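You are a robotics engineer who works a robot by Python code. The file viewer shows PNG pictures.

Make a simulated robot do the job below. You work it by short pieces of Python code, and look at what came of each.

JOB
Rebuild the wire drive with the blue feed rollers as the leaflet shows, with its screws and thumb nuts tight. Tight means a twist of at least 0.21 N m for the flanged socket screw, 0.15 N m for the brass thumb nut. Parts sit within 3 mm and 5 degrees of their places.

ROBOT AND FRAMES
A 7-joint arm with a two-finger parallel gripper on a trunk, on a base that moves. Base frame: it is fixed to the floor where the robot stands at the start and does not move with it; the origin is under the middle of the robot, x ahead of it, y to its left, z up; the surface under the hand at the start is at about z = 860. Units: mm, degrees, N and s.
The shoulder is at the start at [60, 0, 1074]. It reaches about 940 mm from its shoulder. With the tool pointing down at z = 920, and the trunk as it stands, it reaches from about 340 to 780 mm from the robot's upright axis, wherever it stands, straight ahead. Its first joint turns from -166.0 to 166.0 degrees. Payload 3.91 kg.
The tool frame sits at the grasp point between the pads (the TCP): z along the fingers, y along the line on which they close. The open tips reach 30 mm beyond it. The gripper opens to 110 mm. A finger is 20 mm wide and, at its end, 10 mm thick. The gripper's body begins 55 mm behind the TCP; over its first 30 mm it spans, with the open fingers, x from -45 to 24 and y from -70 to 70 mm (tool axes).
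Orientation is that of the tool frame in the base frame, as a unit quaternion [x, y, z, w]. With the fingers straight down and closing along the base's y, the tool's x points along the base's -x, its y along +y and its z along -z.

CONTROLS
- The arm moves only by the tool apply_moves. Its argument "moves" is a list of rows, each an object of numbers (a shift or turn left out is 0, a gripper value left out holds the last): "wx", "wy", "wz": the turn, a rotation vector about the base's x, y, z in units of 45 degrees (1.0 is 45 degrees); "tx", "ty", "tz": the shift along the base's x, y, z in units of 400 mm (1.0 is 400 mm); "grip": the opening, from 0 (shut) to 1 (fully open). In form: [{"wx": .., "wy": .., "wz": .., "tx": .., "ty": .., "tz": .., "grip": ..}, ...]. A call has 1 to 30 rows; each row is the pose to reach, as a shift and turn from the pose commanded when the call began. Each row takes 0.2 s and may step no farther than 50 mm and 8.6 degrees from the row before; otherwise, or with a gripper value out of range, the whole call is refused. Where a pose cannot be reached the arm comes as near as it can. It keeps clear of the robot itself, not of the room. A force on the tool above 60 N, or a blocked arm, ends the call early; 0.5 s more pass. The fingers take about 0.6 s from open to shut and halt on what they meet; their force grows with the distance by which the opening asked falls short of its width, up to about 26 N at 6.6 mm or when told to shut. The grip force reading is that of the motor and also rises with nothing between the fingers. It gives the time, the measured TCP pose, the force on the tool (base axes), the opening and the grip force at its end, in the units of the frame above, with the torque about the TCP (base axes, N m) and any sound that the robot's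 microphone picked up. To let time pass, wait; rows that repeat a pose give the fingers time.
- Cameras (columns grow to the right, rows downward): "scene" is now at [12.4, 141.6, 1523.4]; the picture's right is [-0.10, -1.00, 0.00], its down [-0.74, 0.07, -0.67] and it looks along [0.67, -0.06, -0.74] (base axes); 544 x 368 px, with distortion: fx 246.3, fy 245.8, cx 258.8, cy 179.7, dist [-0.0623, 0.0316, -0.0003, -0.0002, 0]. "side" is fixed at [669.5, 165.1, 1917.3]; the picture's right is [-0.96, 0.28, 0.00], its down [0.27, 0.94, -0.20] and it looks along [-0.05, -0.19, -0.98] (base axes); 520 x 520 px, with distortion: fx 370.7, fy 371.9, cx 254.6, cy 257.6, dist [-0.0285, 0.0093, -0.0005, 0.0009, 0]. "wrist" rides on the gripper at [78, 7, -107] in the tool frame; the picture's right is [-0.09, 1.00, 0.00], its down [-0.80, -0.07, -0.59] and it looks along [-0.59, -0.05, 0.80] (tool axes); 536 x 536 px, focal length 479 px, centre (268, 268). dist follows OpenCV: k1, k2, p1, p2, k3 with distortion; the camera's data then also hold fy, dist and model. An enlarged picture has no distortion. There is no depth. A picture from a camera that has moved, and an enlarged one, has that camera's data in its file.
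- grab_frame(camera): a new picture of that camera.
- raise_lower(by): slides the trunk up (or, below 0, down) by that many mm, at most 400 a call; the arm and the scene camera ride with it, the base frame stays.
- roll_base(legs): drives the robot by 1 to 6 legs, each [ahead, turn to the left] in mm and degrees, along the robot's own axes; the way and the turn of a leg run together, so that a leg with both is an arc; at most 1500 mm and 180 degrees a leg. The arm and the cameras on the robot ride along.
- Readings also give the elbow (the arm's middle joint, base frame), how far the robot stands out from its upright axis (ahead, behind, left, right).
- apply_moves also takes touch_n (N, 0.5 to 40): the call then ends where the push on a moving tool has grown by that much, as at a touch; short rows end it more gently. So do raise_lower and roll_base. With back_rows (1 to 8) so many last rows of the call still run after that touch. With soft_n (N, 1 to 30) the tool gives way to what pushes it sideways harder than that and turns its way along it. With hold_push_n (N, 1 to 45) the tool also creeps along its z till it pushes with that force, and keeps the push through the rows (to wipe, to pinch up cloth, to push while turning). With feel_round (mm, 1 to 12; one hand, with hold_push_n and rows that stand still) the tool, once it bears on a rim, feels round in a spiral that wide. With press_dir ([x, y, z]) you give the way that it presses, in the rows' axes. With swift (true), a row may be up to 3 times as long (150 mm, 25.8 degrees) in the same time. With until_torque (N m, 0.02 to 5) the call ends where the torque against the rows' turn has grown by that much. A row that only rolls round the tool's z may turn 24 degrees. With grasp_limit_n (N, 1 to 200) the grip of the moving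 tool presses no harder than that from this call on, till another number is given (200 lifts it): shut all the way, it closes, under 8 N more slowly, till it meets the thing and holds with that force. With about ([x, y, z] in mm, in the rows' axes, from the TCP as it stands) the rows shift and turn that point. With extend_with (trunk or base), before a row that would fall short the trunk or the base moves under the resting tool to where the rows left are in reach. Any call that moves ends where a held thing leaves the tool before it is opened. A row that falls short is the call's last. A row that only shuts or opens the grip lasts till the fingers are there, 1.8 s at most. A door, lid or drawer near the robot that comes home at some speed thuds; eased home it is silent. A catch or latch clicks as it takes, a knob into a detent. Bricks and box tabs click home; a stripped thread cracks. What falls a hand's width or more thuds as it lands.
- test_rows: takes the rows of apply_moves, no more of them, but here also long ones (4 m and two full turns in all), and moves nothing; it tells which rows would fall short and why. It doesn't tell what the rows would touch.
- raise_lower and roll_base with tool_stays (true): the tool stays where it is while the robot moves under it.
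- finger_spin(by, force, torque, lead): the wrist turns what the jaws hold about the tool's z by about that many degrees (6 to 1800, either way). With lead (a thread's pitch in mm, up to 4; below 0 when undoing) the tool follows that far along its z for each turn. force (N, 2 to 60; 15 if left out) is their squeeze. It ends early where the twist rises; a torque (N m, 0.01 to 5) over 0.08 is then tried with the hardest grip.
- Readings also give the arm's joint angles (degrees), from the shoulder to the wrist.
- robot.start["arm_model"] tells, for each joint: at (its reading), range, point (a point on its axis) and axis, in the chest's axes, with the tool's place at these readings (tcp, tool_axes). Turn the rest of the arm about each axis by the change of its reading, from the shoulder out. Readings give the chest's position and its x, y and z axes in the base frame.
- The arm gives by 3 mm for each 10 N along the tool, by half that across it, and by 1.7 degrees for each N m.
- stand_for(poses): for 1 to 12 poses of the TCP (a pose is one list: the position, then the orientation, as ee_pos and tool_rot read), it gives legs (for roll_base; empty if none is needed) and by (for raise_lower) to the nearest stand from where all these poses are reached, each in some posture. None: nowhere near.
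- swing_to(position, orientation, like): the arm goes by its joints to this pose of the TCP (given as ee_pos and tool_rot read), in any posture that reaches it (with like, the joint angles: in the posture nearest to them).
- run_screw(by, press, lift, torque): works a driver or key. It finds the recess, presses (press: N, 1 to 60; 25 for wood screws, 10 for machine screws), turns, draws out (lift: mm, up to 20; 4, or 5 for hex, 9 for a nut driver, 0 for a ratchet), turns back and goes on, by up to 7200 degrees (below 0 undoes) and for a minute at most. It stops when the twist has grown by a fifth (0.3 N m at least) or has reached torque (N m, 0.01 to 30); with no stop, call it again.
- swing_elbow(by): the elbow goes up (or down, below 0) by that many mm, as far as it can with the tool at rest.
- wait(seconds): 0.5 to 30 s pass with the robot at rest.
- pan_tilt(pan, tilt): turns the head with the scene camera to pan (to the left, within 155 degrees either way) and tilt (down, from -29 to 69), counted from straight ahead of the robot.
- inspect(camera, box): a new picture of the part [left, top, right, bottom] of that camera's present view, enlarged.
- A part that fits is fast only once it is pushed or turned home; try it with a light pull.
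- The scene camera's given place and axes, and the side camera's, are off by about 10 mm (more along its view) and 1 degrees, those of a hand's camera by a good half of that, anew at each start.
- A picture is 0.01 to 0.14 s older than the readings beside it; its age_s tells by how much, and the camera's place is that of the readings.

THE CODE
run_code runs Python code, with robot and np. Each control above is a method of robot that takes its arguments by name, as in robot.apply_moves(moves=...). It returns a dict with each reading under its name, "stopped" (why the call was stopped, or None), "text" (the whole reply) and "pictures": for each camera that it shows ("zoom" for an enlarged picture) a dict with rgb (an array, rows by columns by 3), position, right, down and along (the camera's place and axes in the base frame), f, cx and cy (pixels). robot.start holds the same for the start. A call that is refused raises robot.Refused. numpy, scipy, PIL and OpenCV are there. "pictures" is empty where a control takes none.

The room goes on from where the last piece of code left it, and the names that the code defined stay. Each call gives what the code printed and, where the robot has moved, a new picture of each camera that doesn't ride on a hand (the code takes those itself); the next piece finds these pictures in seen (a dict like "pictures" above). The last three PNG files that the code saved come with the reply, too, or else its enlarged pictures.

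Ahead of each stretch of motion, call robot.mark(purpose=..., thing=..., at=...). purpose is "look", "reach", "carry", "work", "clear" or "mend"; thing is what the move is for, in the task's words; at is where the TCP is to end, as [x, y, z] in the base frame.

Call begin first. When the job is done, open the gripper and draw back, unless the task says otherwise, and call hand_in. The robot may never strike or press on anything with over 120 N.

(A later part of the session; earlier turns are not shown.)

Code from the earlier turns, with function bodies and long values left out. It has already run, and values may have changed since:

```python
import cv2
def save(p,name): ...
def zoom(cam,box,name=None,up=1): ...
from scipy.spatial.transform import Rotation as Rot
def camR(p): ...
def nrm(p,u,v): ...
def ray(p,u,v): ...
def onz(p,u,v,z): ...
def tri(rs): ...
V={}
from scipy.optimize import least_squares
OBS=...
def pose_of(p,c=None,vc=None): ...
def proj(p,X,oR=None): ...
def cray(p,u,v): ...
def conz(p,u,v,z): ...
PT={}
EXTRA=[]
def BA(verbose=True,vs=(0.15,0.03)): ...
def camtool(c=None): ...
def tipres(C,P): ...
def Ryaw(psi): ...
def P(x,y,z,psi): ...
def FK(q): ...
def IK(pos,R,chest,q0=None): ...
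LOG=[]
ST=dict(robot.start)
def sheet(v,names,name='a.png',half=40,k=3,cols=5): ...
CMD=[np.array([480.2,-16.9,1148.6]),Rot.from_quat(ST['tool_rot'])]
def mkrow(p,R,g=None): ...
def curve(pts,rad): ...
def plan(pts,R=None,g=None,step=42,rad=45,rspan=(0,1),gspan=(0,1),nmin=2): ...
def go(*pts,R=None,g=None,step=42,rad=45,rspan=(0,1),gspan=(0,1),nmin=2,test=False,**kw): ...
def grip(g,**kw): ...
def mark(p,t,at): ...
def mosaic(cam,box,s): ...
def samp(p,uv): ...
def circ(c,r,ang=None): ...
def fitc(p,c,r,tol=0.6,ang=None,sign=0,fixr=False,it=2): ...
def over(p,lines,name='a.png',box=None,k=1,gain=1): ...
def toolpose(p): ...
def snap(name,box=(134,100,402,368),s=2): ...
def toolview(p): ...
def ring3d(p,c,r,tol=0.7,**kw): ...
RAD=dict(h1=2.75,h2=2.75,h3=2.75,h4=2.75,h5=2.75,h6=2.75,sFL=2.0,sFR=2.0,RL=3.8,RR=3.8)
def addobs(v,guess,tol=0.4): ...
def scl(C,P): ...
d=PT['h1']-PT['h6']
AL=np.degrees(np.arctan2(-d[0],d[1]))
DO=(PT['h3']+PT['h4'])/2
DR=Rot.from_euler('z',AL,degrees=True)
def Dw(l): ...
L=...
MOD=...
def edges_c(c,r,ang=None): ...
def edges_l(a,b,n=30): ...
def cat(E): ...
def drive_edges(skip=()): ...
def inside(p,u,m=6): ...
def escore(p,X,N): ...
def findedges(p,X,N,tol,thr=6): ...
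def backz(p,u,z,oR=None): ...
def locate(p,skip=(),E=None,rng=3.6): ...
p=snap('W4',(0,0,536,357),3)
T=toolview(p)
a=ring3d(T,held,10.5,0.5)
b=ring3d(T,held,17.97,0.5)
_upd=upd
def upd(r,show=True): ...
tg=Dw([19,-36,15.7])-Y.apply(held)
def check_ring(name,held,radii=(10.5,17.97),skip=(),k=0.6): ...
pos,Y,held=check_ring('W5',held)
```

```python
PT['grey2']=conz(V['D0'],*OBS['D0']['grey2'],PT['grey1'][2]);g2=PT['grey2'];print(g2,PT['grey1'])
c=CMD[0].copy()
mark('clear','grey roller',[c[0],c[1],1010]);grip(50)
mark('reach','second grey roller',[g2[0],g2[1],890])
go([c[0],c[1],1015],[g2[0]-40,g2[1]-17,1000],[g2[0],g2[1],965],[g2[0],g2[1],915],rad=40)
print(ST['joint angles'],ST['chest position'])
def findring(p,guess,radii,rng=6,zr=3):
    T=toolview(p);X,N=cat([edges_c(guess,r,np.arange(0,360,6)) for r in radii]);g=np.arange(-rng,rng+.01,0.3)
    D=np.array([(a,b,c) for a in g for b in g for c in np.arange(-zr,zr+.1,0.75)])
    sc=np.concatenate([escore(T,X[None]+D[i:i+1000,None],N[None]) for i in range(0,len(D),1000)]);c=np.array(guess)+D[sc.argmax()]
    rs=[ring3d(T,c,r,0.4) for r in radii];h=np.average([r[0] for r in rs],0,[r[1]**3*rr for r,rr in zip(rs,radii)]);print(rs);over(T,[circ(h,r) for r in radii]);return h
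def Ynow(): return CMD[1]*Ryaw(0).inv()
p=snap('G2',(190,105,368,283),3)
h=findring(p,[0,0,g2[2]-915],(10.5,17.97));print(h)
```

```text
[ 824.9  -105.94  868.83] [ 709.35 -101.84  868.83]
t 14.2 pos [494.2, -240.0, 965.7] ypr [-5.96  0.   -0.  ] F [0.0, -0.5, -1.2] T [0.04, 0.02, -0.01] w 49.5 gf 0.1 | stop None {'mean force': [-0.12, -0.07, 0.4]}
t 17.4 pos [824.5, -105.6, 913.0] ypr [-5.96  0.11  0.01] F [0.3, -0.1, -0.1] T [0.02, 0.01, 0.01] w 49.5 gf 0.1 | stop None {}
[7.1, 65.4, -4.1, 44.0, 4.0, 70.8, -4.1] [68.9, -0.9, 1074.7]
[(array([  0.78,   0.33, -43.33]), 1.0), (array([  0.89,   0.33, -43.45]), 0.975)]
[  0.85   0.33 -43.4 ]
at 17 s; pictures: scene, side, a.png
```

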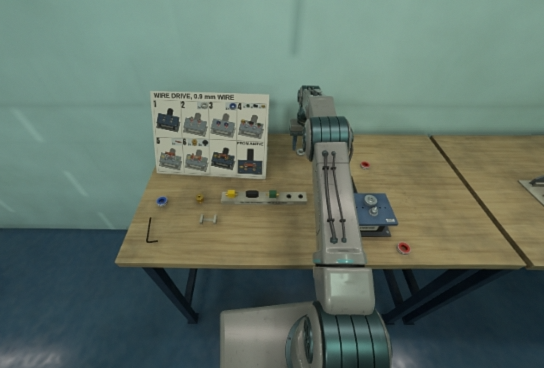

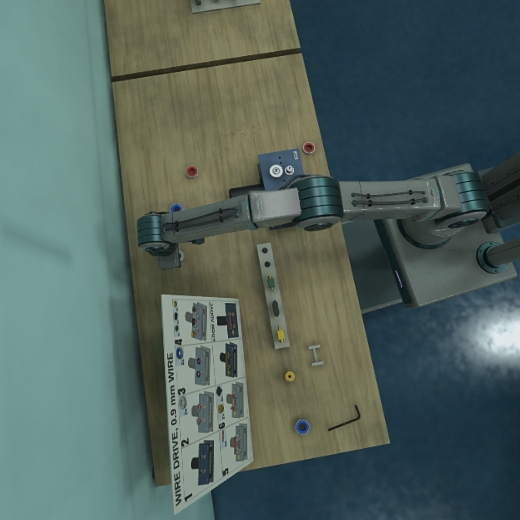

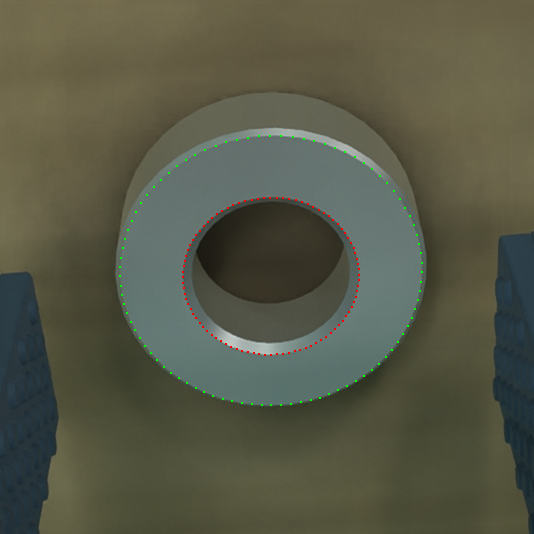

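```python
CMD[0][2]-=1.6
c=CMD[0]+Ynow().apply(h-[0,0,-21]);go(c,step=15);grip(0)
assert 33<ST['width']<39
tg=Dw([19,36,15.7])+[0,0,21]
mark('carry','second grey roller',tg)
go([c[0],c[1],1000],[tg[0],tg[1],1025],tg+[0,0,23],rad=60)
p=snap('W6',(0,0,536,357),3);held=findring(p,[0,0,-21],(10.5,17.97),3,1.5)
pos,Y=locate(p);print('in drive',DR.inv().apply(pos+Y.apply(held)-DO));over(p,[],k=0.6)
```

```text
t 18.2 pos [826.0, -105.2, 890.5] ypr [-6.07  0.11  0.01] F [0.3, -0.1, 0.0] T [-0.01, 0.0, 0.03] w 49.5 gf 0.0 | stop None {}
t 19.3 pos [825.0, -105.7, 891.3] ypr [-5.96  0.11  0.01] F [0.6, 0.4, 0.9] T [0.04, 0.02, -0.02] w 35.8 gf 26.4 | stop None {'mean force': [0.24, -0.02, 0.44]}
t 22.6 pos [503.1, -169.3, 990.8] ypr [-5.96  0.12 -0.11] F [-0.7, -0.8, -0.6] T [0.01, 0.01, 0.01] w 35.8 gf 25.6 | stop None {}
[(array([ -1.36,  -0.03, -22.01]), 0.975), (array([ -1.33,  -0.02, -21.95]), 0.8166666666666667)]
locate vc [-0.83 -1.38  0.34  0.07 -0.13 -0.04] inl 359 / 471 tool [ 503.1  -169.44  991.28] [-6.02  0.02  0.14] cmd [ 503.56 -171.18  990.  ]
in drive [16.99 37.7  39.  ]
at 23 s; pictures: scene, side, a.png
```

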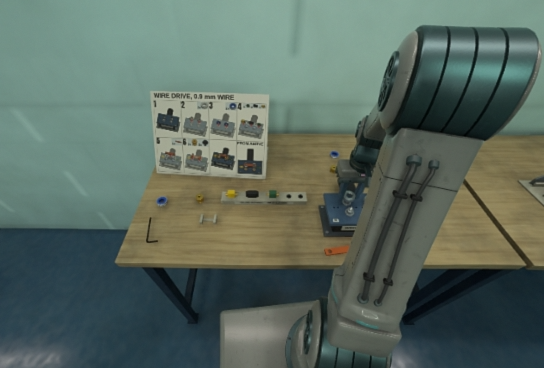

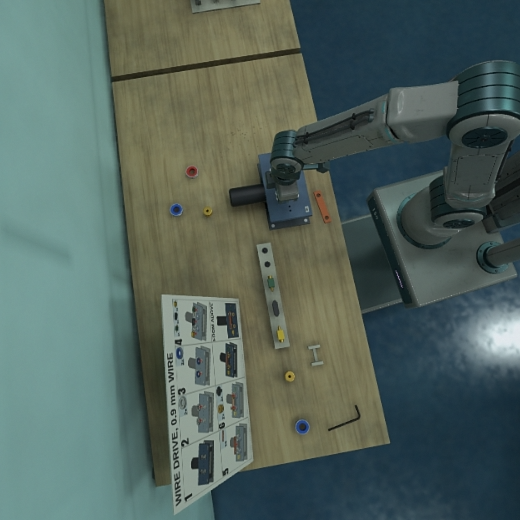

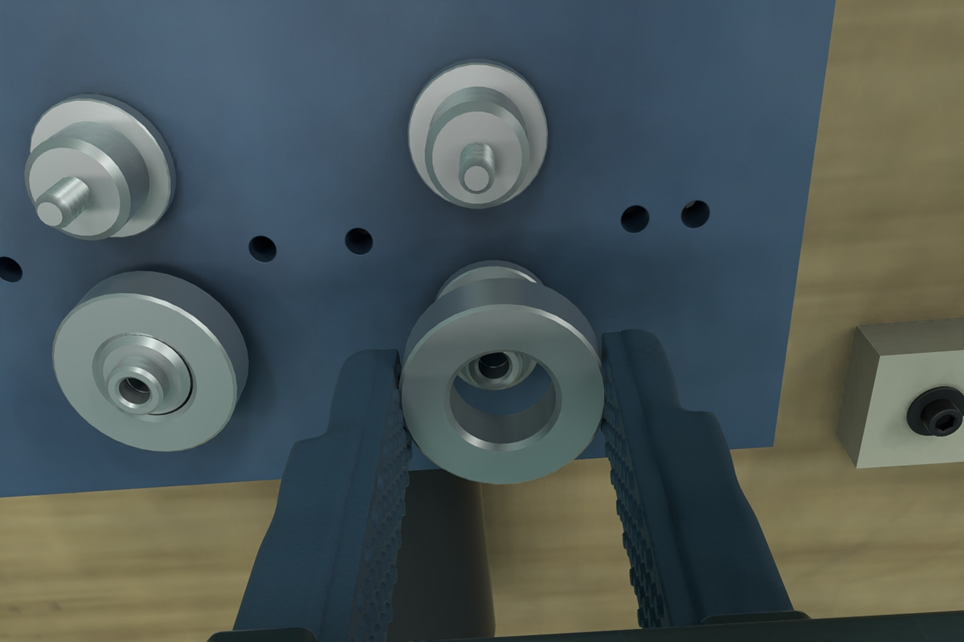

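```python
def aim(local,pos,Y,held):
    CMD[0]=pos.copy();return Dw(local)-Y.apply(held)
go(aim([19,36,30],pos,Y,held),step=6)
pos,Y,held=check_ring('W7',held)
tg=aim([19,36,15.7],pos,Y,held)
go([tg[0],tg[1],pos[2]-1.5],tg+[0,0,-1.5],step=4,rad=1,touch_n=7)
pos,Y,held=check_ring('W8',held)
```

```text
t 23.4 pos [504.7, -172.8, 981.0] ypr [-5.96  0.11  0.01] F [0.0, 0.1, -0.8] T [-0.03, -0.03, 0.0] w 35.8 gf 26.0 | stop None {}
locate vc [-1.04 -1.87  0.4   0.13 -0.07 -0.08] inl 367 / 464 tool [ 505.23 -173.27  982.32] [-6.    0.11  0.21] cmd [ 504.9  -171.35  982.28]
[(array([ -1.36,  -0.03, -22.01]), 0.975), (array([ -1.36,  -0.01, -21.89]), 0.8083333333333333)] in drive [19.48 34.16 30.07]
t 25.3 pos [504.8, -169.3, 966.7] ypr [-5.96  0.11  0.01] F [-0.9, -2.8, 2.8] T [0.01, 0.01, 0.02] w 35.8 gf 25.9 | stop None {}
locate vc [ 0.64 -0.58  0.78  0.15 -0.14 -0.02] inl 321 / 398 tool [ 505.22 -171.03  967.97] [-5.98  0.05  0.22] cmd [ 504.95 -171.38  966.44]
[(array([ -1.33,  -0.02, -22.06]), 0.9916666666666667), (array([ -1.35,  -0.01, -21.9 ]), 0.7666666666666667)] in drive [19.26 36.39 15.69]
at 25 s; pictures: scene, side, a.png
```

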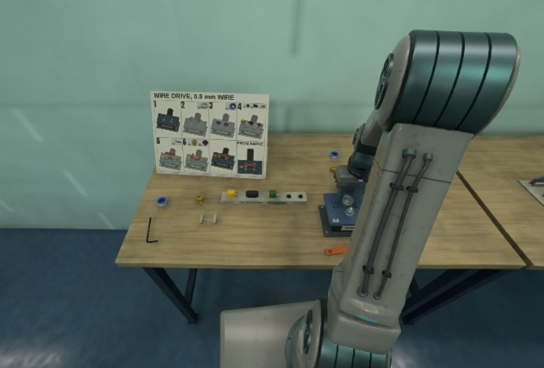

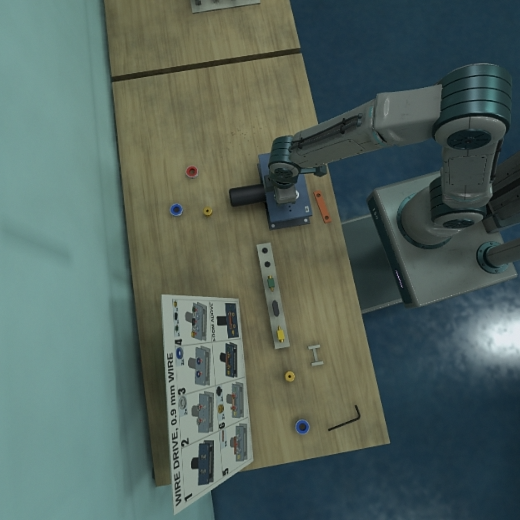

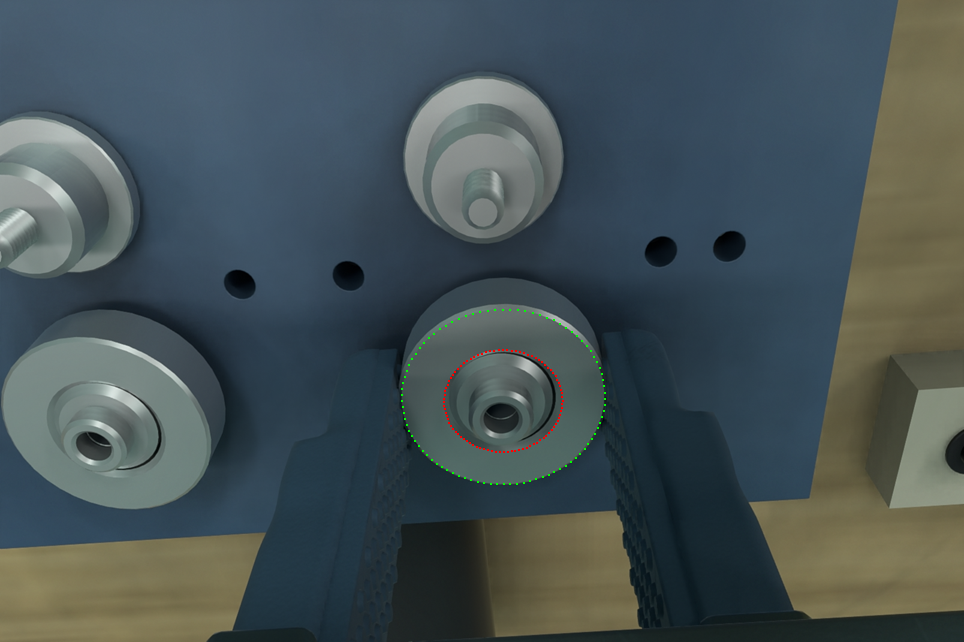

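```python
b2=PT['blue2'];print(b2)
c=CMD[0].copy()
mark('clear','second grey roller',[c[0],c[1],1010]);grip(50)
mark('reach','blue feed roller',[b2[0],b2[1],891])
go([c[0],c[1],1015],[b2[0]-40,b2[1]+10,1000],[b2[0],b2[1],965],[b2[0],b2[1],915],rad=40)
p=snap('B1a',(190,105,368,283),3)
upd(robot.wait(seconds=0.5))
p=snap('B1',(190,105,368,283),3)
print(cv2.phaseCorrelate(np.float32(V['B1a']['rgb'][60:440,90:450,2]),np.float32(p['rgb'][60:440,90:450,2])))
T=toolview(p);over(T,[circ([0,0,-45],r) for r in (10.5,16,18)],k=2)
```

```text
[ 796.07 -240.82  869.46]
t 26.3 pos [504.9, -169.1, 966.6] ypr [-5.96  0.11  0.01] F [0.1, -0.4, 0.5] T [0.01, 0.01, 0.02] w 49.6 gf 0.0 | stop None {'mean force': [-0.31, -0.28, -0.1]}
t 29.3 pos [795.4, -239.8, 914.3] ypr [-5.96  0.11  0.01] F [-0.3, -0.7, 0.6] T [0.0, 0.02, 0.0] w 49.6 gf 0.0 | stop None {}
t 29.8 pos [795.7, -239.8, 914.2] ypr [-5.96  0.11  0.01] F [0.8, 0.4, -1.1] T [0.03, 0.0, -0.01] w 49.6 gf 0.0 | stop None {'mean force': [0.11, -0.06, 0.01]}
((-0.33929796110211896, -3.3810890725655156), 0.9400937481058969)
at 30 s; pictures: scene, side, a.png
```

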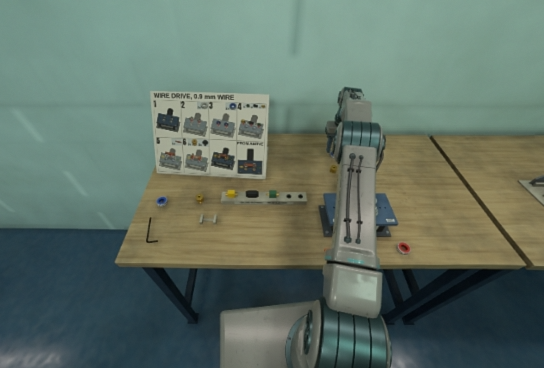

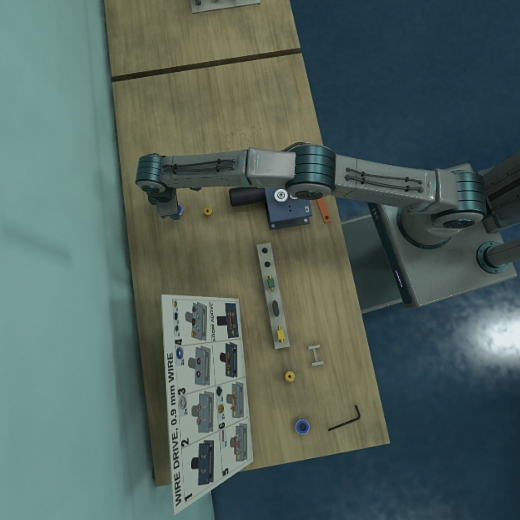

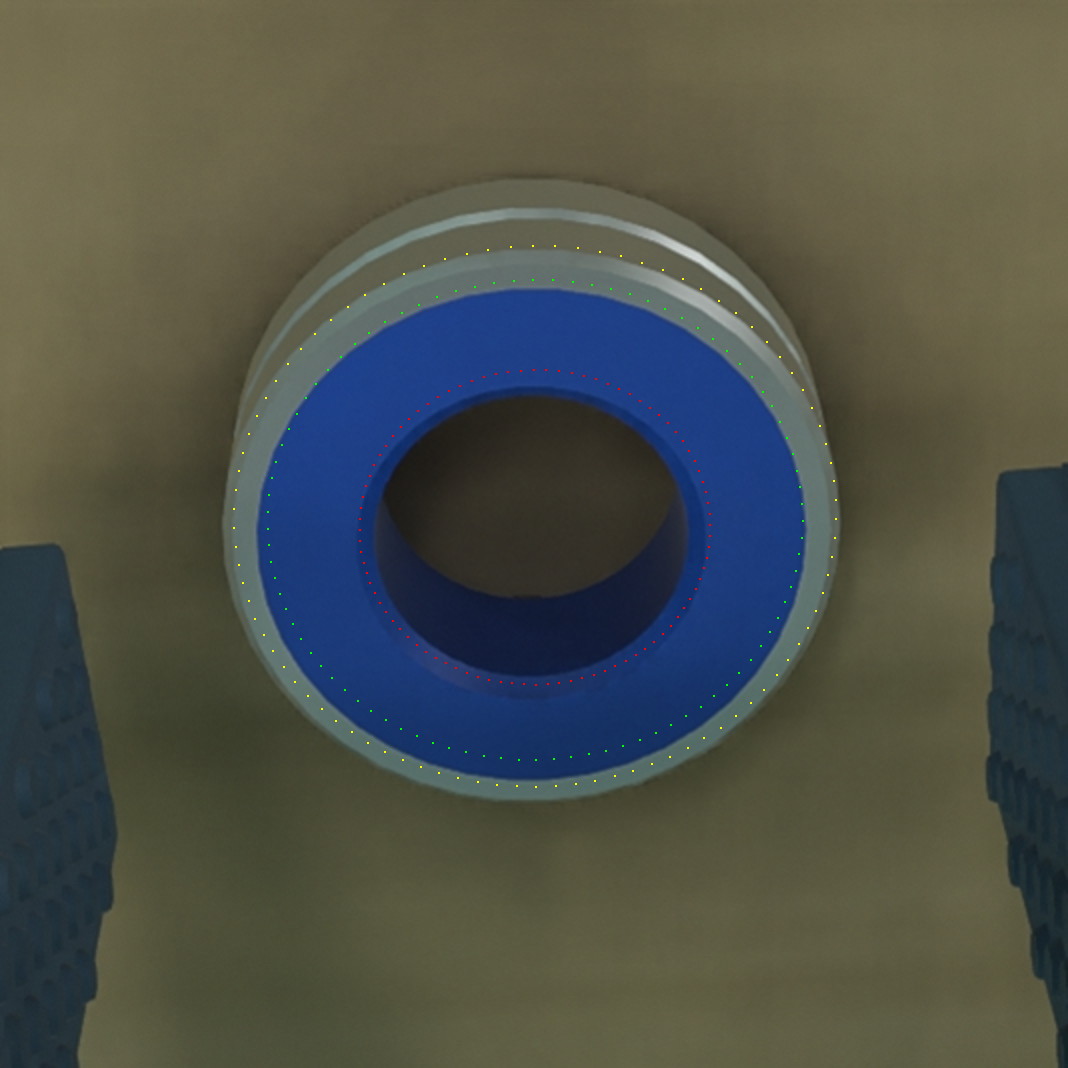

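```python
a=fitc(T,[0.8,-0.2,-44.5],16.3,0.6);print(a,fitc(T,a[0],10.4,0.3),fitc(T,a[0],17.9,0.3))
RB=a[1];h=a[0]
c=CMD[0]+Ynow().apply((h-[0,0,-21])*[0.5,0.5,1]);go(c,step=15);grip(0)
assert 33<ST['width']<39
tg=Dw([-19,-36,15.7])+[0,0,21]
mark('carry','blue feed roller',tg)
go([c[0],c[1],1005],[tg[0],tg[1],1030],tg+[0,0,18],rad=60)
upd(robot.wait(seconds=0.5))
p=snap('W9',(0,0,536,357),3);held=findring(p,[0,0,-21],(RB,),3,1.5)
pos,Y=locate(p);print('in drive',DR.inv().apply(pos+Y.apply(held)-DO));over(p,[],k=0.8)
```

```text
(array([  0.73,  -0.29, -44.5 ]), np.float64(16.41555372062663), 1.0) (array([  0.74,  -0.29, -44.5 ]), np.float64(10.473275661963106), 0.95) (array([  0.79,  -0.3 , -44.5 ]), np.float64(17.90593042326499), 0.9333333333333333)
t 30.6 pos [795.6, -239.1, 890.2] ypr [-5.96  0.11  0.01] F [0.4, 0.2, 0.8] T [0.0, 0.01, 0.03] w 49.6 gf 0.0 | stop None {}
t 31.1 pos [795.7, -239.1, 890.1] ypr [-6.07  0.12 -0.11] F [-0.3, -0.1, 0.4] T [-0.04, 0.0, -0.02] w 36.0 gf 25.8 | stop None {'mean force': [-0.07, 0.31, 0.76]}
t 34.5 pos [456.9, -234.8, 984.8] ypr [-5.96  0.12 -0.11] F [-0.5, 0.5, -1.8] T [0.06, 0.02, -0.03] w 36.0 gf 26.6 | stop None {}
t 35.0 pos [457.1, -235.0, 985.0] ypr [-6.07  0.11  0.01] F [0.9, 1.1, -0.1] T [0.0, 0.0, 0.01] w 36.0 gf 26.2 | stop None {'mean force': [-0.25, -0.36, -0.86]}
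[(array([  0.21,  -0.03, -20.59]), 1.0)]
locate vc [-1.21 -0.72 -1.4  -0.01 -0.16 -0.14] inl 297 / 504 tool [ 457.76 -236.75  985.63] [-6.02  0.05  0.05] cmd [ 457.86 -238.55  985.  ]
in drive [-19.11 -34.23  34.74]
at 35 s; pictures: scene, side, a.png
```

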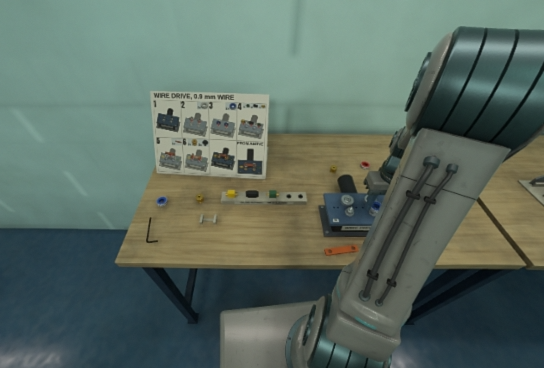

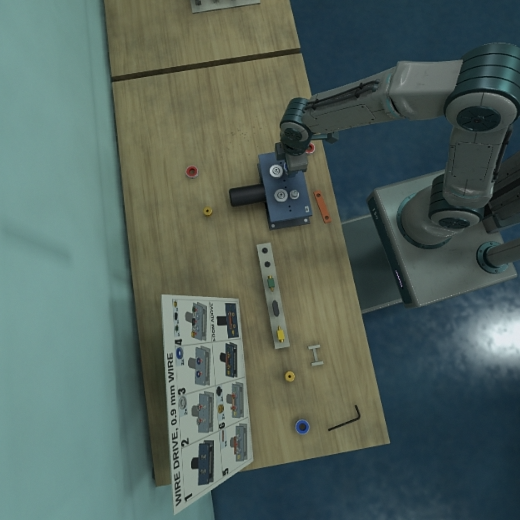

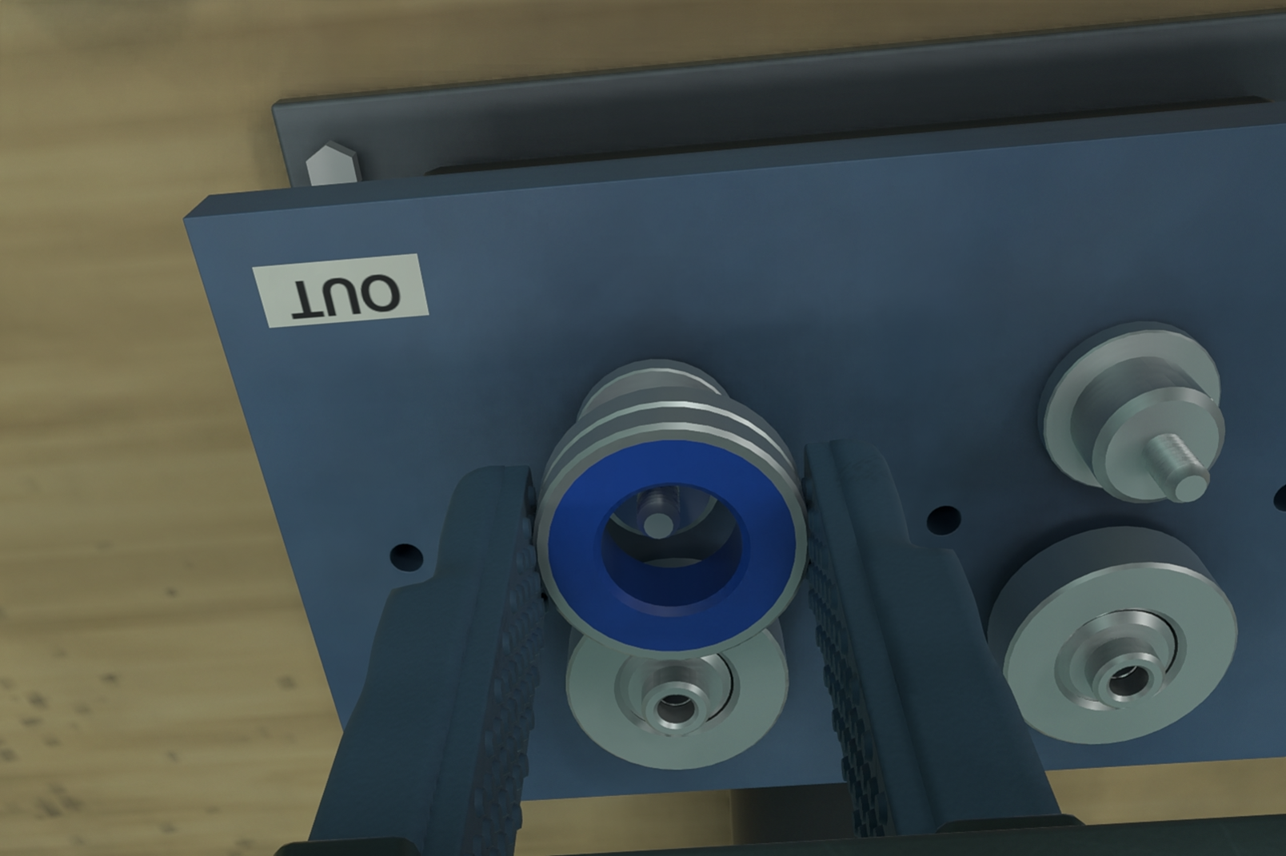

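```python
for l in LOG:
    q=l['joint angles'];print(l['t'],q,l['ee_pos'],FK(q)[0]@np.array(l['chest axes'])+l['chest position'],l['chest position'],l['chest axes'][0],l['chest axes'][2][1])
```

```text
1.3 [0.5, -3.4, -2.1, 116.5, -0.1, 66.9, -2.6] [480.2, -16.7, 1147.7] [ 480.68  -17.28 1148.63] [69.1, -0.8, 1074.7] [1.0, 0.0001, -0.0004] 0.0001
4.1 [7.1, 44.4, -4.4, 84.2, 4.1, 51.6, -6.7] [710.6, -101.4, 925.9] [ 709.65 -102.27  926.91] [68.7, -0.9, 1074.7] [1.0, 0.0001, 0.0001] 0.0
5.0 [7.2, 47.4, -4.1, 85.2, 4.3, 47.6, -6.9] [708.2, -101.5, 889.3] [ 708.39 -101.    890.87] [68.7, -0.8, 1074.7] [1.0, 0.0002, 0.0] 0.0001
6.0 [7.1, 47.4, -4.2, 85.3, 4.2, 47.6, -6.8] [708.2, -101.4, 889.2] [ 707.73 -101.21  890.4 ] [68.8, -0.9, 1074.7] [1.0, 0.0001, 0.0] 0.0
8.8 [26.0, 19.9, -8.3, 114.9, 4.0, 45.6, -30.6] [496.8, -239.6, 995.5] [ 497.15 -239.9   995.71] [68.9, -0.9, 1074.7] [1.0, 0.0001, -0.0001] 0.0
9.6 [26.5, 20.4, -8.4, 115.5, 4.2, 44.5, -31.3] [494.3, -241.9, 988.3] [ 493.69 -242.95  989.05] [68.9, -0.9, 1074.7] [1.0, 0.0002, -0.0001] -0.0001
11.4 [26.8, 21.6, -8.2, 115.9, 4.5, 43.0, -31.7] [493.3, -242.2, 976.8] [ 493.71 -243.78  977.92] [68.9, -0.9, 1074.6] [1.0, 0.0002, -0.0001] 0.0
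13.2 [26.7, 22.8, -8.0, 116.4, 4.7, 41.2, -31.5] [494.1, -240.1, 965.8] [ 494.9  -242.41  966.73] [68.6, -0.9, 1074.8] [1.0, 0.0001, 0.0001] 0.0
14.2 [26.7, 22.8, -8.0, 116.5, 4.7, 41.2, -31.6] [494.2, -240.0, 965.7] [ 494.46 -241.95  966.04] [68.8, -0.9, 1074.6] [1.0, 0.0002, 0.0] 0.0
17.4 [7.1, 65.4, -4.1, 44.0, 4.0, 70.8, -4.1] [824.5, -105.6, 913.0] [ 824.49 -105.55  913.5 ] [68.9, -0.9, 1074.7] [1.0, 0.0001, -0.0002] 0.0
18.2 [7.2, 67.4, -4.0, 43.6, 4.0, 69.3, -4.1] [826.0, -105.2, 890.5] [ 825.77 -106.35  891.34] [68.9, -0.9, 1074.7] [1.0, 0.0001, -0.0001] 0.0
19.3 [7.2, 67.2, -4.0, 43.9, 4.0, 69.1, -4.1] [825.0, -105.7, 891.3] [ 825.49 -106.26  892.1 ] [68.8, -0.8, 1074.7] [1.0, 0.0002, 0.0] 0.0
22.6 [18.3, 16.9, -6.9, 120.6, 2.9, 42.9, -20.9] [503.1, -169.3, 990.8] [ 502.35 -169.63  990.56] [68.9, -0.8, 1074.7] [1.0, 0.0002, -0.0002] 0.0001
23.4 [18.6, 18.2, -6.8, 120.4, 3.2, 41.8, -21.5] [504.7, -172.8, 981.0] [ 505.17 -172.29  982.11] [69.0, -1.0, 1074.7] [1.0, 0.0001, -0.0002] -0.0001
25.3 [18.6, 19.7, -6.6, 121.2, 3.5, 39.4, -21.5] [504.8, -169.3, 966.7] [ 505.15 -170.94  967.85] [68.6, -1.0, 1074.7] [1.0, 0.0001, 0.0001] -0.0001
26.3 [18.6, 19.7, -6.6, 121.2, 3.5, 39.4, -21.5] [504.9, -169.1, 966.6] [ 505.37 -170.76  967.73] [68.8, -0.9, 1074.6] [1.0, 0.0003, 0.0] 0.0
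29.3 [18.1, 66.7, -4.8, 41.2, 4.7, 72.4, -15.4] [795.4, -239.8, 914.3] [ 795.3  -239.47  914.6 ] [68.8, -0.9, 1074.7] [1.0, 0.0001, 0.0] 0.0
29.8 [18.1, 66.7, -4.8, 41.2, 4.7, 72.4, -15.4] [795.7, -239.8, 914.2] [ 795.39 -239.47  914.52] [68.9, -0.9, 1074.7] [1.0, 0.0001, -0.0001] 0.0
30.6 [18.1, 68.4, -4.7, 41.6, 4.7, 70.3, -15.4] [795.6, -239.1, 890.2] [ 795.86 -239.42  891.08] [68.9, -0.9, 1074.7] [1.0, 0.0001, -0.0001] 0.0
31.1 [18.1, 68.4, -4.7, 41.6, 4.7, 70.3, -15.4] [795.7, -239.1, 890.1] [ 795.78 -239.42  891.15] [68.8, -0.9, 1074.7] [1.0, 0.0001, 0.0] 0.0
34.5 [28.7, 16.8, -7.9, 122.0, 3.4, 41.6, -32.8] [456.9, -234.8, 984.8] [ 457.19 -236.26  985.12] [68.8, -0.9, 1074.7] [1.0, 0.0001, -0.0001] 0.0
35.0 [28.7, 16.8, -7.9, 121.9, 3.4, 41.6, -32.8] [457.1, -235.0, 985.0] [ 457.85 -236.66  985.58] [68.8, -0.9, 1074.7] [1.0, 0.0002, -0.0001] 0.0
at 35 s; pictures: none, as the robot has not moved
```

```python
def aim(local,pos,Y,held,k=0.5):
    CMD[0]=CMD[0]+k*(pos-CMD[0]);return Dw(local)-Y.apply(held)
go(aim([-19.1,-36,29.5],pos,Y,held),step=6)
pos,Y,held=check_ring('W10',held,(RB,))
err=DR.inv().apply(pos+Y.apply(held)-DO)[:2]-[-19.1,-36]
assert np.linalg.norm(err)<1.6
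tg=aim([-19.1,-36,15.7],pos,Y,held)
go([tg[0],tg[1],pos[2]-1],tg+[0,0,-1.8],step=4,rad=1,touch_n=8)
pos,Y,held=check_ring('W11',held,(RB,))
```

```text
t 35.8 pos [458.4, -237.7, 978.8] ypr [-6.07  0.11  0.01] F [-0.2, 0.8, -0.3] T [0.0, 0.03, 0.0] w 36.0 gf 25.5 | stop None {}
locate vc [-1.48 -0.17  0.99  0.06 -0.13  0.01] inl 262 / 492 tool [ 457.63 -238.83  980.09] [-6.03  0.08  0.04] cmd [ 457.57 -238.51  980.38]
[(array([  0.21,  -0.03, -20.59]), 1.0)] in drive [-19.02 -36.31  29.2 ]
t 37.4 pos [456.4, -237.4, 966.3] ypr [-6.07  0.12 -0.11] F [-1.1, 0.5, 5.4] T [0.06, 0.01, -0.01] w 36.0 gf 26.1 | stop None {}
locate vc [-0.22 -0.27 -0.07 -0.1  -0.21 -0.05] inl 198 / 451 tool [ 458.03 -238.67  966.79] [-5.98 -0.04 -0.01] cmd [ 457.58 -238.51  964.78]
[(array([  0.2 ,  -0.02, -20.57]), 1.0083333333333333)] in drive [-18.6  -36.13  15.92]
at 37 s; pictures: scene, side, a.png
```

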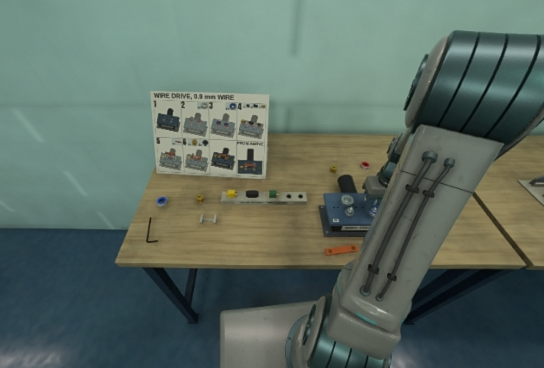

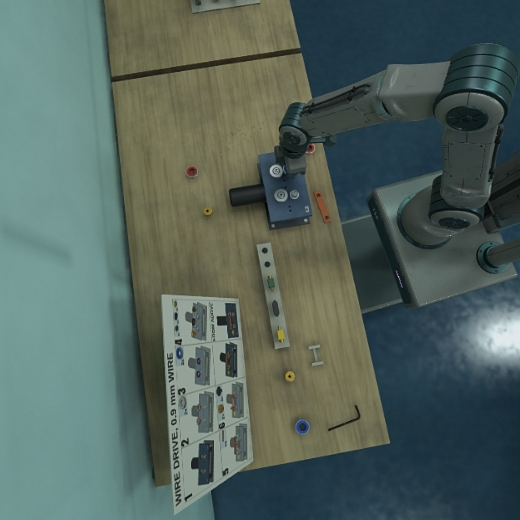

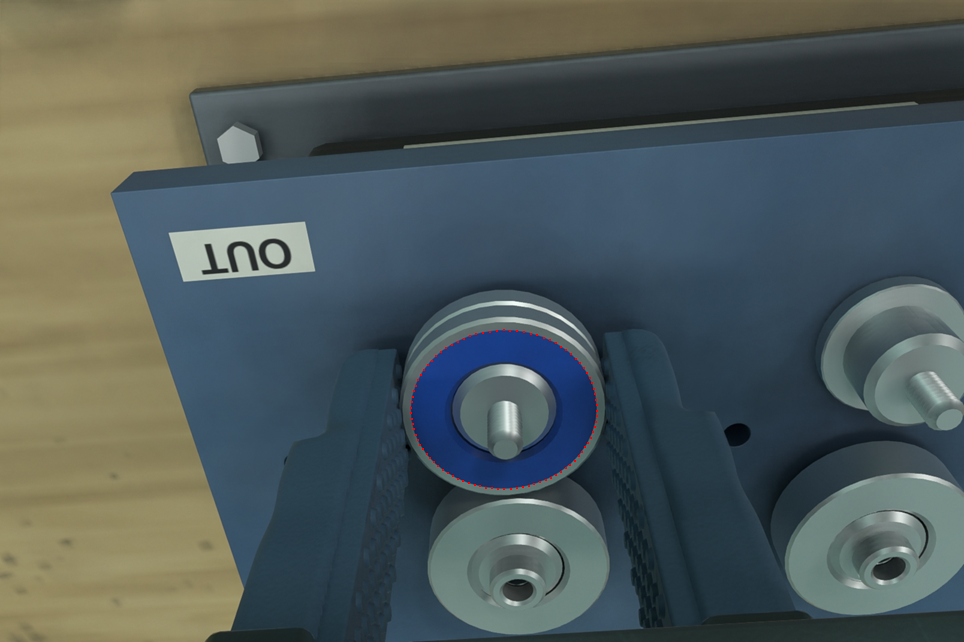

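```python
bl=PT['blueL'];print(bl,'leaflet corners',conz(V['S0'],143,184,860),conz(V['S0'],769,214,860))
c=CMD[0].copy()
mark('clear','blue feed roller',[c[0],c[1],1010]);grip(50)
mark('reach','second blue feed roller',[bl[0],bl[1],891])
go([c[0],c[1],1020],[bl[0]-10,bl[1]-45,995],[bl[0],bl[1],960],[bl[0],bl[1],915],rad=35)
p=snap('B2',(190,105,368,283),3);h=findring(p,[0,0,-45],(RB,));print(h)
```

```text
[621.06 425.54 869.5 ] leaflet corners [770.86 472.54 860.  ] [698.25  57.34 860.  ]
t 38.4 pos [456.5, -237.4, 966.2] ypr [-6.07  0.12 -0.11] F [0.1, 0.1, -0.4] T [0.04, -0.01, 0.0] w 50.0 gf 0.1 | stop None {'mean force': [-0.08, 0.14, 0.2]}
t 43.2 pos [621.5, 428.1, 912.8] ypr [-6.07  0.12 -0.11] F [-0.3, 0.3, 0.4] T [-0.01, -0.03, -0.03] w 50.0 gf 0.2 | stop None {}
[(array([  0.86,  -1.  , -44.16]), 0.975)]
[  0.86  -1.   -44.16]
at 43 s; pictures: scene, side, a.png
```

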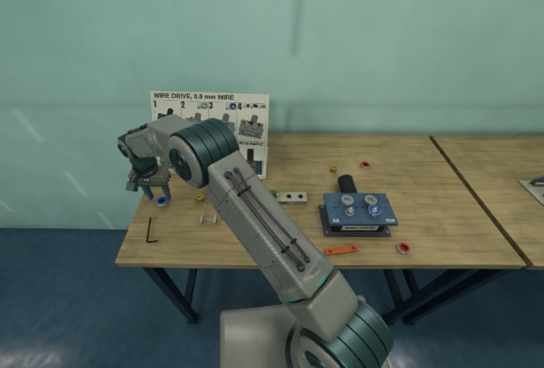

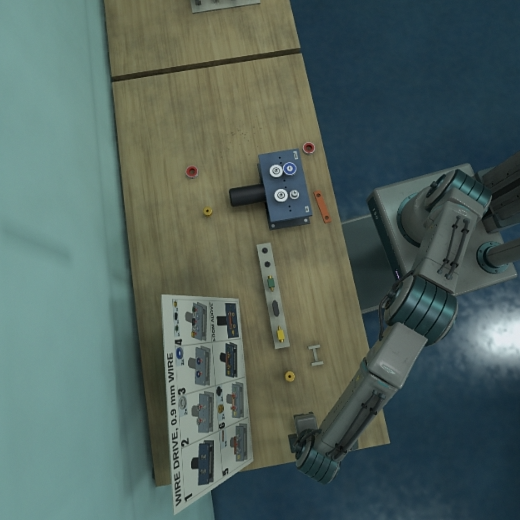

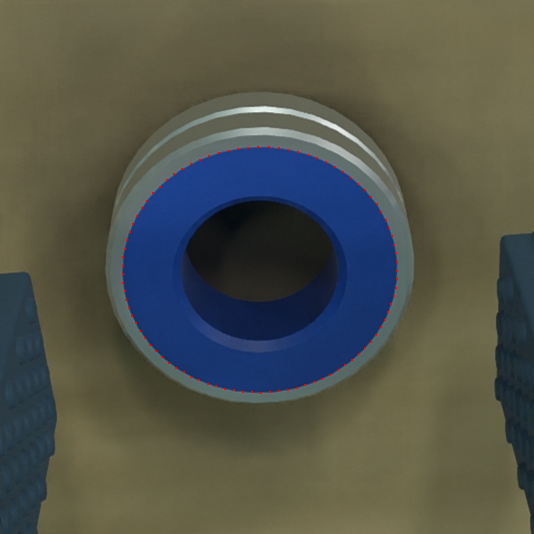

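```python
zoom('scene',[484,155,544,215],'b.png',1.5)
c=CMD[0]+Ynow().apply((h-[0,0,-21])*[0.5,0.5,1]);go(c,step=15);grip(0)
assert 33<ST['width']<39
tg=Dw([-19.1,36,15.7])+[0,0,21]
mark('carry','second blue feed roller',tg)
go([c[0],c[1],1000],[tg[0],tg[1],1030],tg+[0,0,19],rad=55,step=46)
p=snap('W12',(0,0,536,357),3);held=findring(p,[0,0,-21],(RB,),3,1.5)
pos,Y=locate(p);print('in drive',DR.inv().apply(pos+Y.apply(held)-DO));over(p,[],k=0.6)
```

```text
t 44.0 pos [620.5, 427.2, 891.1] ypr [-6.07  0.12 -0.11] F [-0.7, -1.0, -0.3] T [0.0, 0.0, 0.01] w 50.0 gf 0.0 | stop None {}
t 44.8 pos [620.2, 427.4, 890.9] ypr [-6.07  0.12 -0.11] F [-0.2, 0.2, 0.4] T [0.02, -0.02, -0.01] w 36.3 gf 25.6 | stop None {'mean force': [-0.12, 0.18, 0.13]}
t 49.1 pos [466.7, -167.2, 985.5] ypr [-6.07  0.12 -0.11] F [0.4, -0.5, 0.3] T [-0.02, 0.0, 0.02] w 36.3 gf 25.7 | stop None {}
[(array([  0.76,  -0.02, -21.12]), 1.0)]
locate vc [-1.49 -1.14 -0.26  0.08 -0.12 -0.08] inl 312 / 561 tool [ 467.32 -169.15  985.  ] [-6.05  0.02  0.08] cmd [ 465.69 -166.98  986.  ]
in drive [-16.49  34.04  33.58]
at 49 s; pictures: scene, side, b.png, a.png
```

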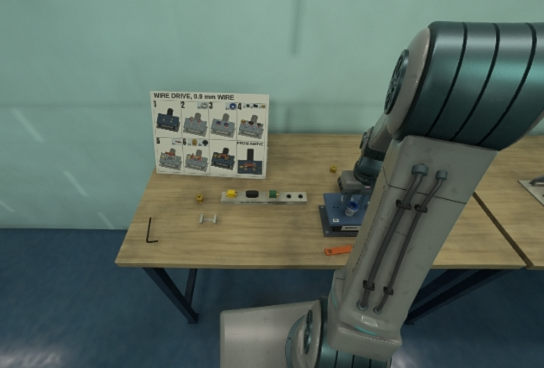

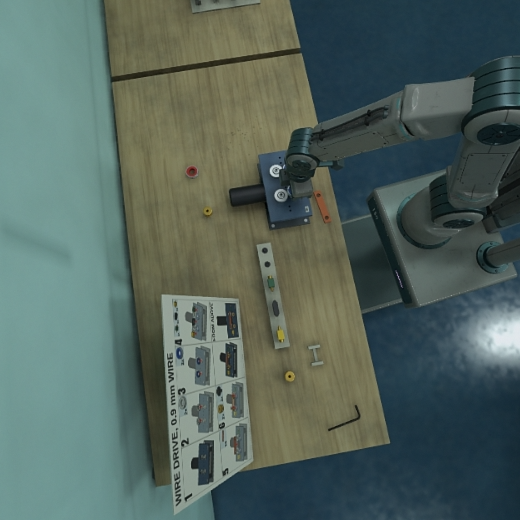

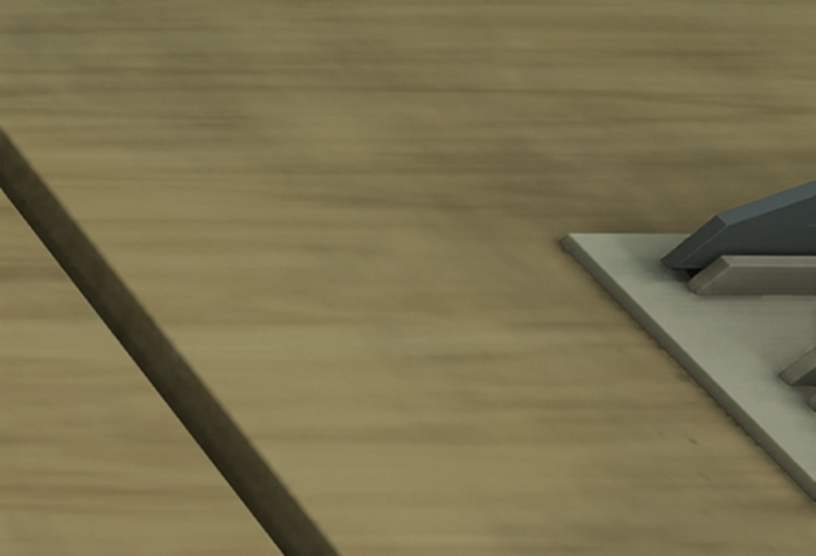

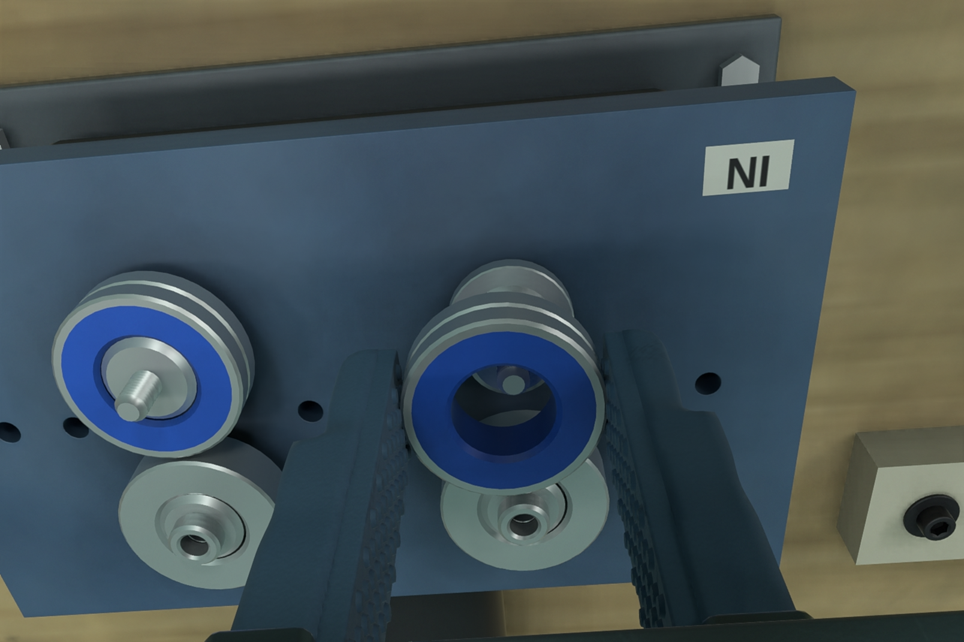

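```python
go(aim([-19.1,36,29.5],pos,Y,held),step=6)
pos,Y,held=check_ring('W13',held,(RB,))
err=DR.inv().apply(pos+Y.apply(held)-DO)[:2]-[-19.1,36]
assert np.linalg.norm(err)<1.6
tg=aim([-19.1,36,15.7],pos,Y,held)
go([tg[0],tg[1],pos[2]-1],tg+[0,0,-1.8],step=4,rad=1,touch_n=8)
pos,Y,held=check_ring('W14',held,(RB,))
```

```text
t 49.8 pos [465.3, -166.0, 979.9] ypr [-6.07  0.12 -0.11] F [0.5, -0.2, -0.8] T [-0.02, 0.01, 0.0] w 36.3 gf 26.1 | stop None {}
locate vc [-0.48 -1.35  0.18  0.19 -0.08  0.01] inl 274 / 545 tool [ 465.45 -167.17  980.54] [-6.06  0.01  0.13] cmd [ 464.95 -166.91  980.92]
[(array([  0.75,  -0.02, -21.11]), 1.0)] in drive [-18.57  35.81  29.13]
t 51.4 pos [464.9, -165.0, 966.8] ypr [-6.07  0.01 -0.11] F [1.9, -1.4, 4.2] T [0.01, -0.03, -0.01] w 36.3 gf 25.9 | stop None {}
locate vc [-1.51 -0.42  0.54  0.11 -0.13  0.03] inl 212 / 491 tool [ 464.98 -166.53  967.21] [-6.04 -0.29  0.12] cmd [ 464.95 -166.92  965.31]
[(array([  0.79,  -0.03, -21.16]), 1.0)] in drive [-18.96  36.39  15.75]
at 51 s; pictures: scene, side, a.png
```

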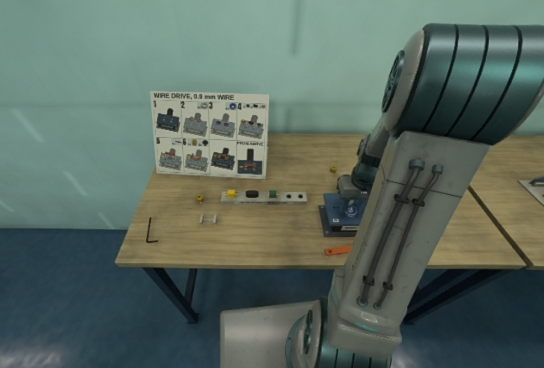

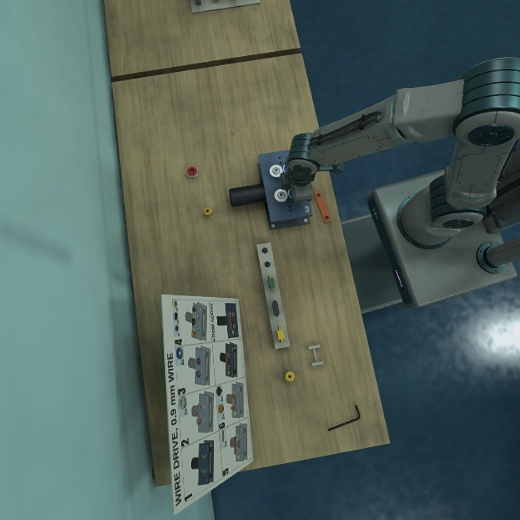

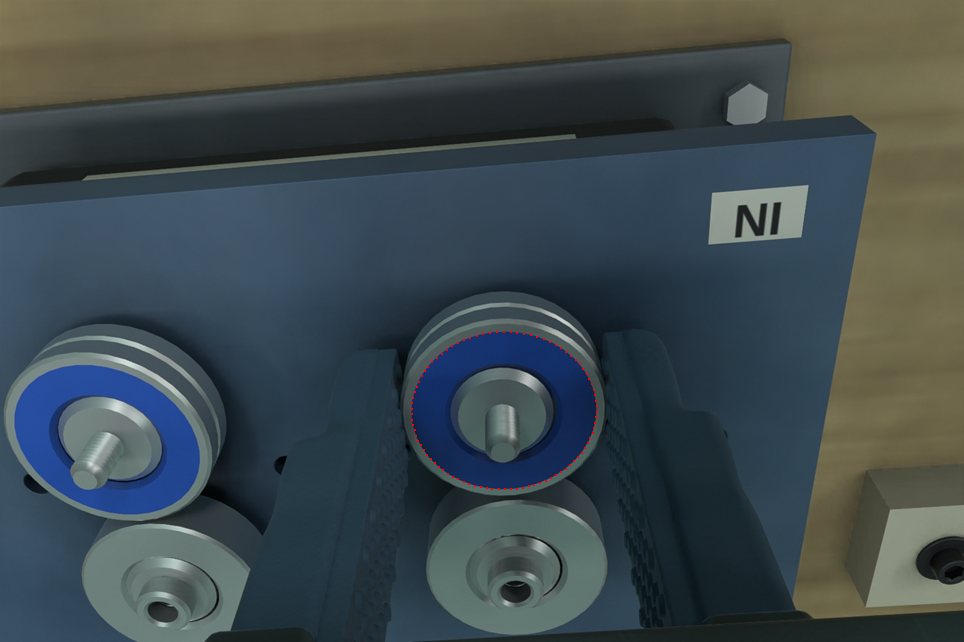

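```python
KO=np.mean([PT[n] for n in ['kFL','kBL','kBR','kFR']],0);d=PT['kFL']+PT['kBL']-PT['kFR']-PT['kBR'];print(KO,np.degrees(np.arctan2(-d[0],d[1])))
def Kw(l): return KO+DR.apply(l)
def Kl(w): return DR.inv().apply(w-KO)
def Dl(w): return DR.inv().apply(w-DO)
for n in ['kFL','kBL','kBR','kFR']: print(n,Kl(PT[n]))
for n,a,b in [('green',(811,281),(668,881)),('black',(693,282),(697,1038)),('yellow',(574,280),(725,1196)),('s1',(902,301),(644,772)),('s2',(970,301.5),(629,689))]:
    X,e=tri([cray(V['S0'],*a),cray(V['D0'],*b)]);print(n,Kl(X),e[0])
def boxl(F,c,sx,sy,z0,z1):
    C=[np.array([c[0]+a*sx/2,c[1]+b*sy/2,0]) for a,b in [(1,1),(1,-1),(-1,-1),(-1,1)]];L=[]
    for i in range(4):
        L+=[np.linspace(F(C[i]+[0,0,z1]),F(C[(i+1)%4]+[0,0,z1]),20),np.linspace(F(C[i]+[0,0,z0]),F(C[(i+1)%4]+[0,0,z0]),20),np.linspace(F(C[i]+[0,0,z0]),F(C[i]+[0,0,z1]),20)]
    return np.vstack(L)
L=[boxl(Kw,[0,-36],16,24,0,22),boxl(Kw,[0,36],16,44,0,22),boxl(Kw,[0,108],16,24,0,22)]
over(V['W1'],L,'a.png',box=(1300,640,1900,860),k=2.6,gain=1.5)
over(V['D0'],L,'b.png',box=(620,820,790,1260),k=3,gain=1.5)
over(V['S0'],L,'c.png',box=(530,260,860,340),k=4.5,gain=1.5)
```

```text
[596.68  74.01 878.78] -6.306226155472718
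kFL [-19.99 144.91  -0.  ]
kBL [ 19.9  144.99  -0.  ]
kBR [  20.01 -144.98    0.01]
kFR [ -19.92 -144.92   -0.  ]
green [ -0.5  -30.19  26.31] 0.785969891183341
black [-0.69 40.02 25.  ] 0.08910639305086912
yellow [ -0.32 109.84  25.86] 0.1132822597962419
s1 [  0.28 -84.58   8.51] 0.4198720469838144
s2 [   0.23 -124.78    8.35] 0.13859832463815408
at 51 s; pictures: a.png, b.png, c.png
```

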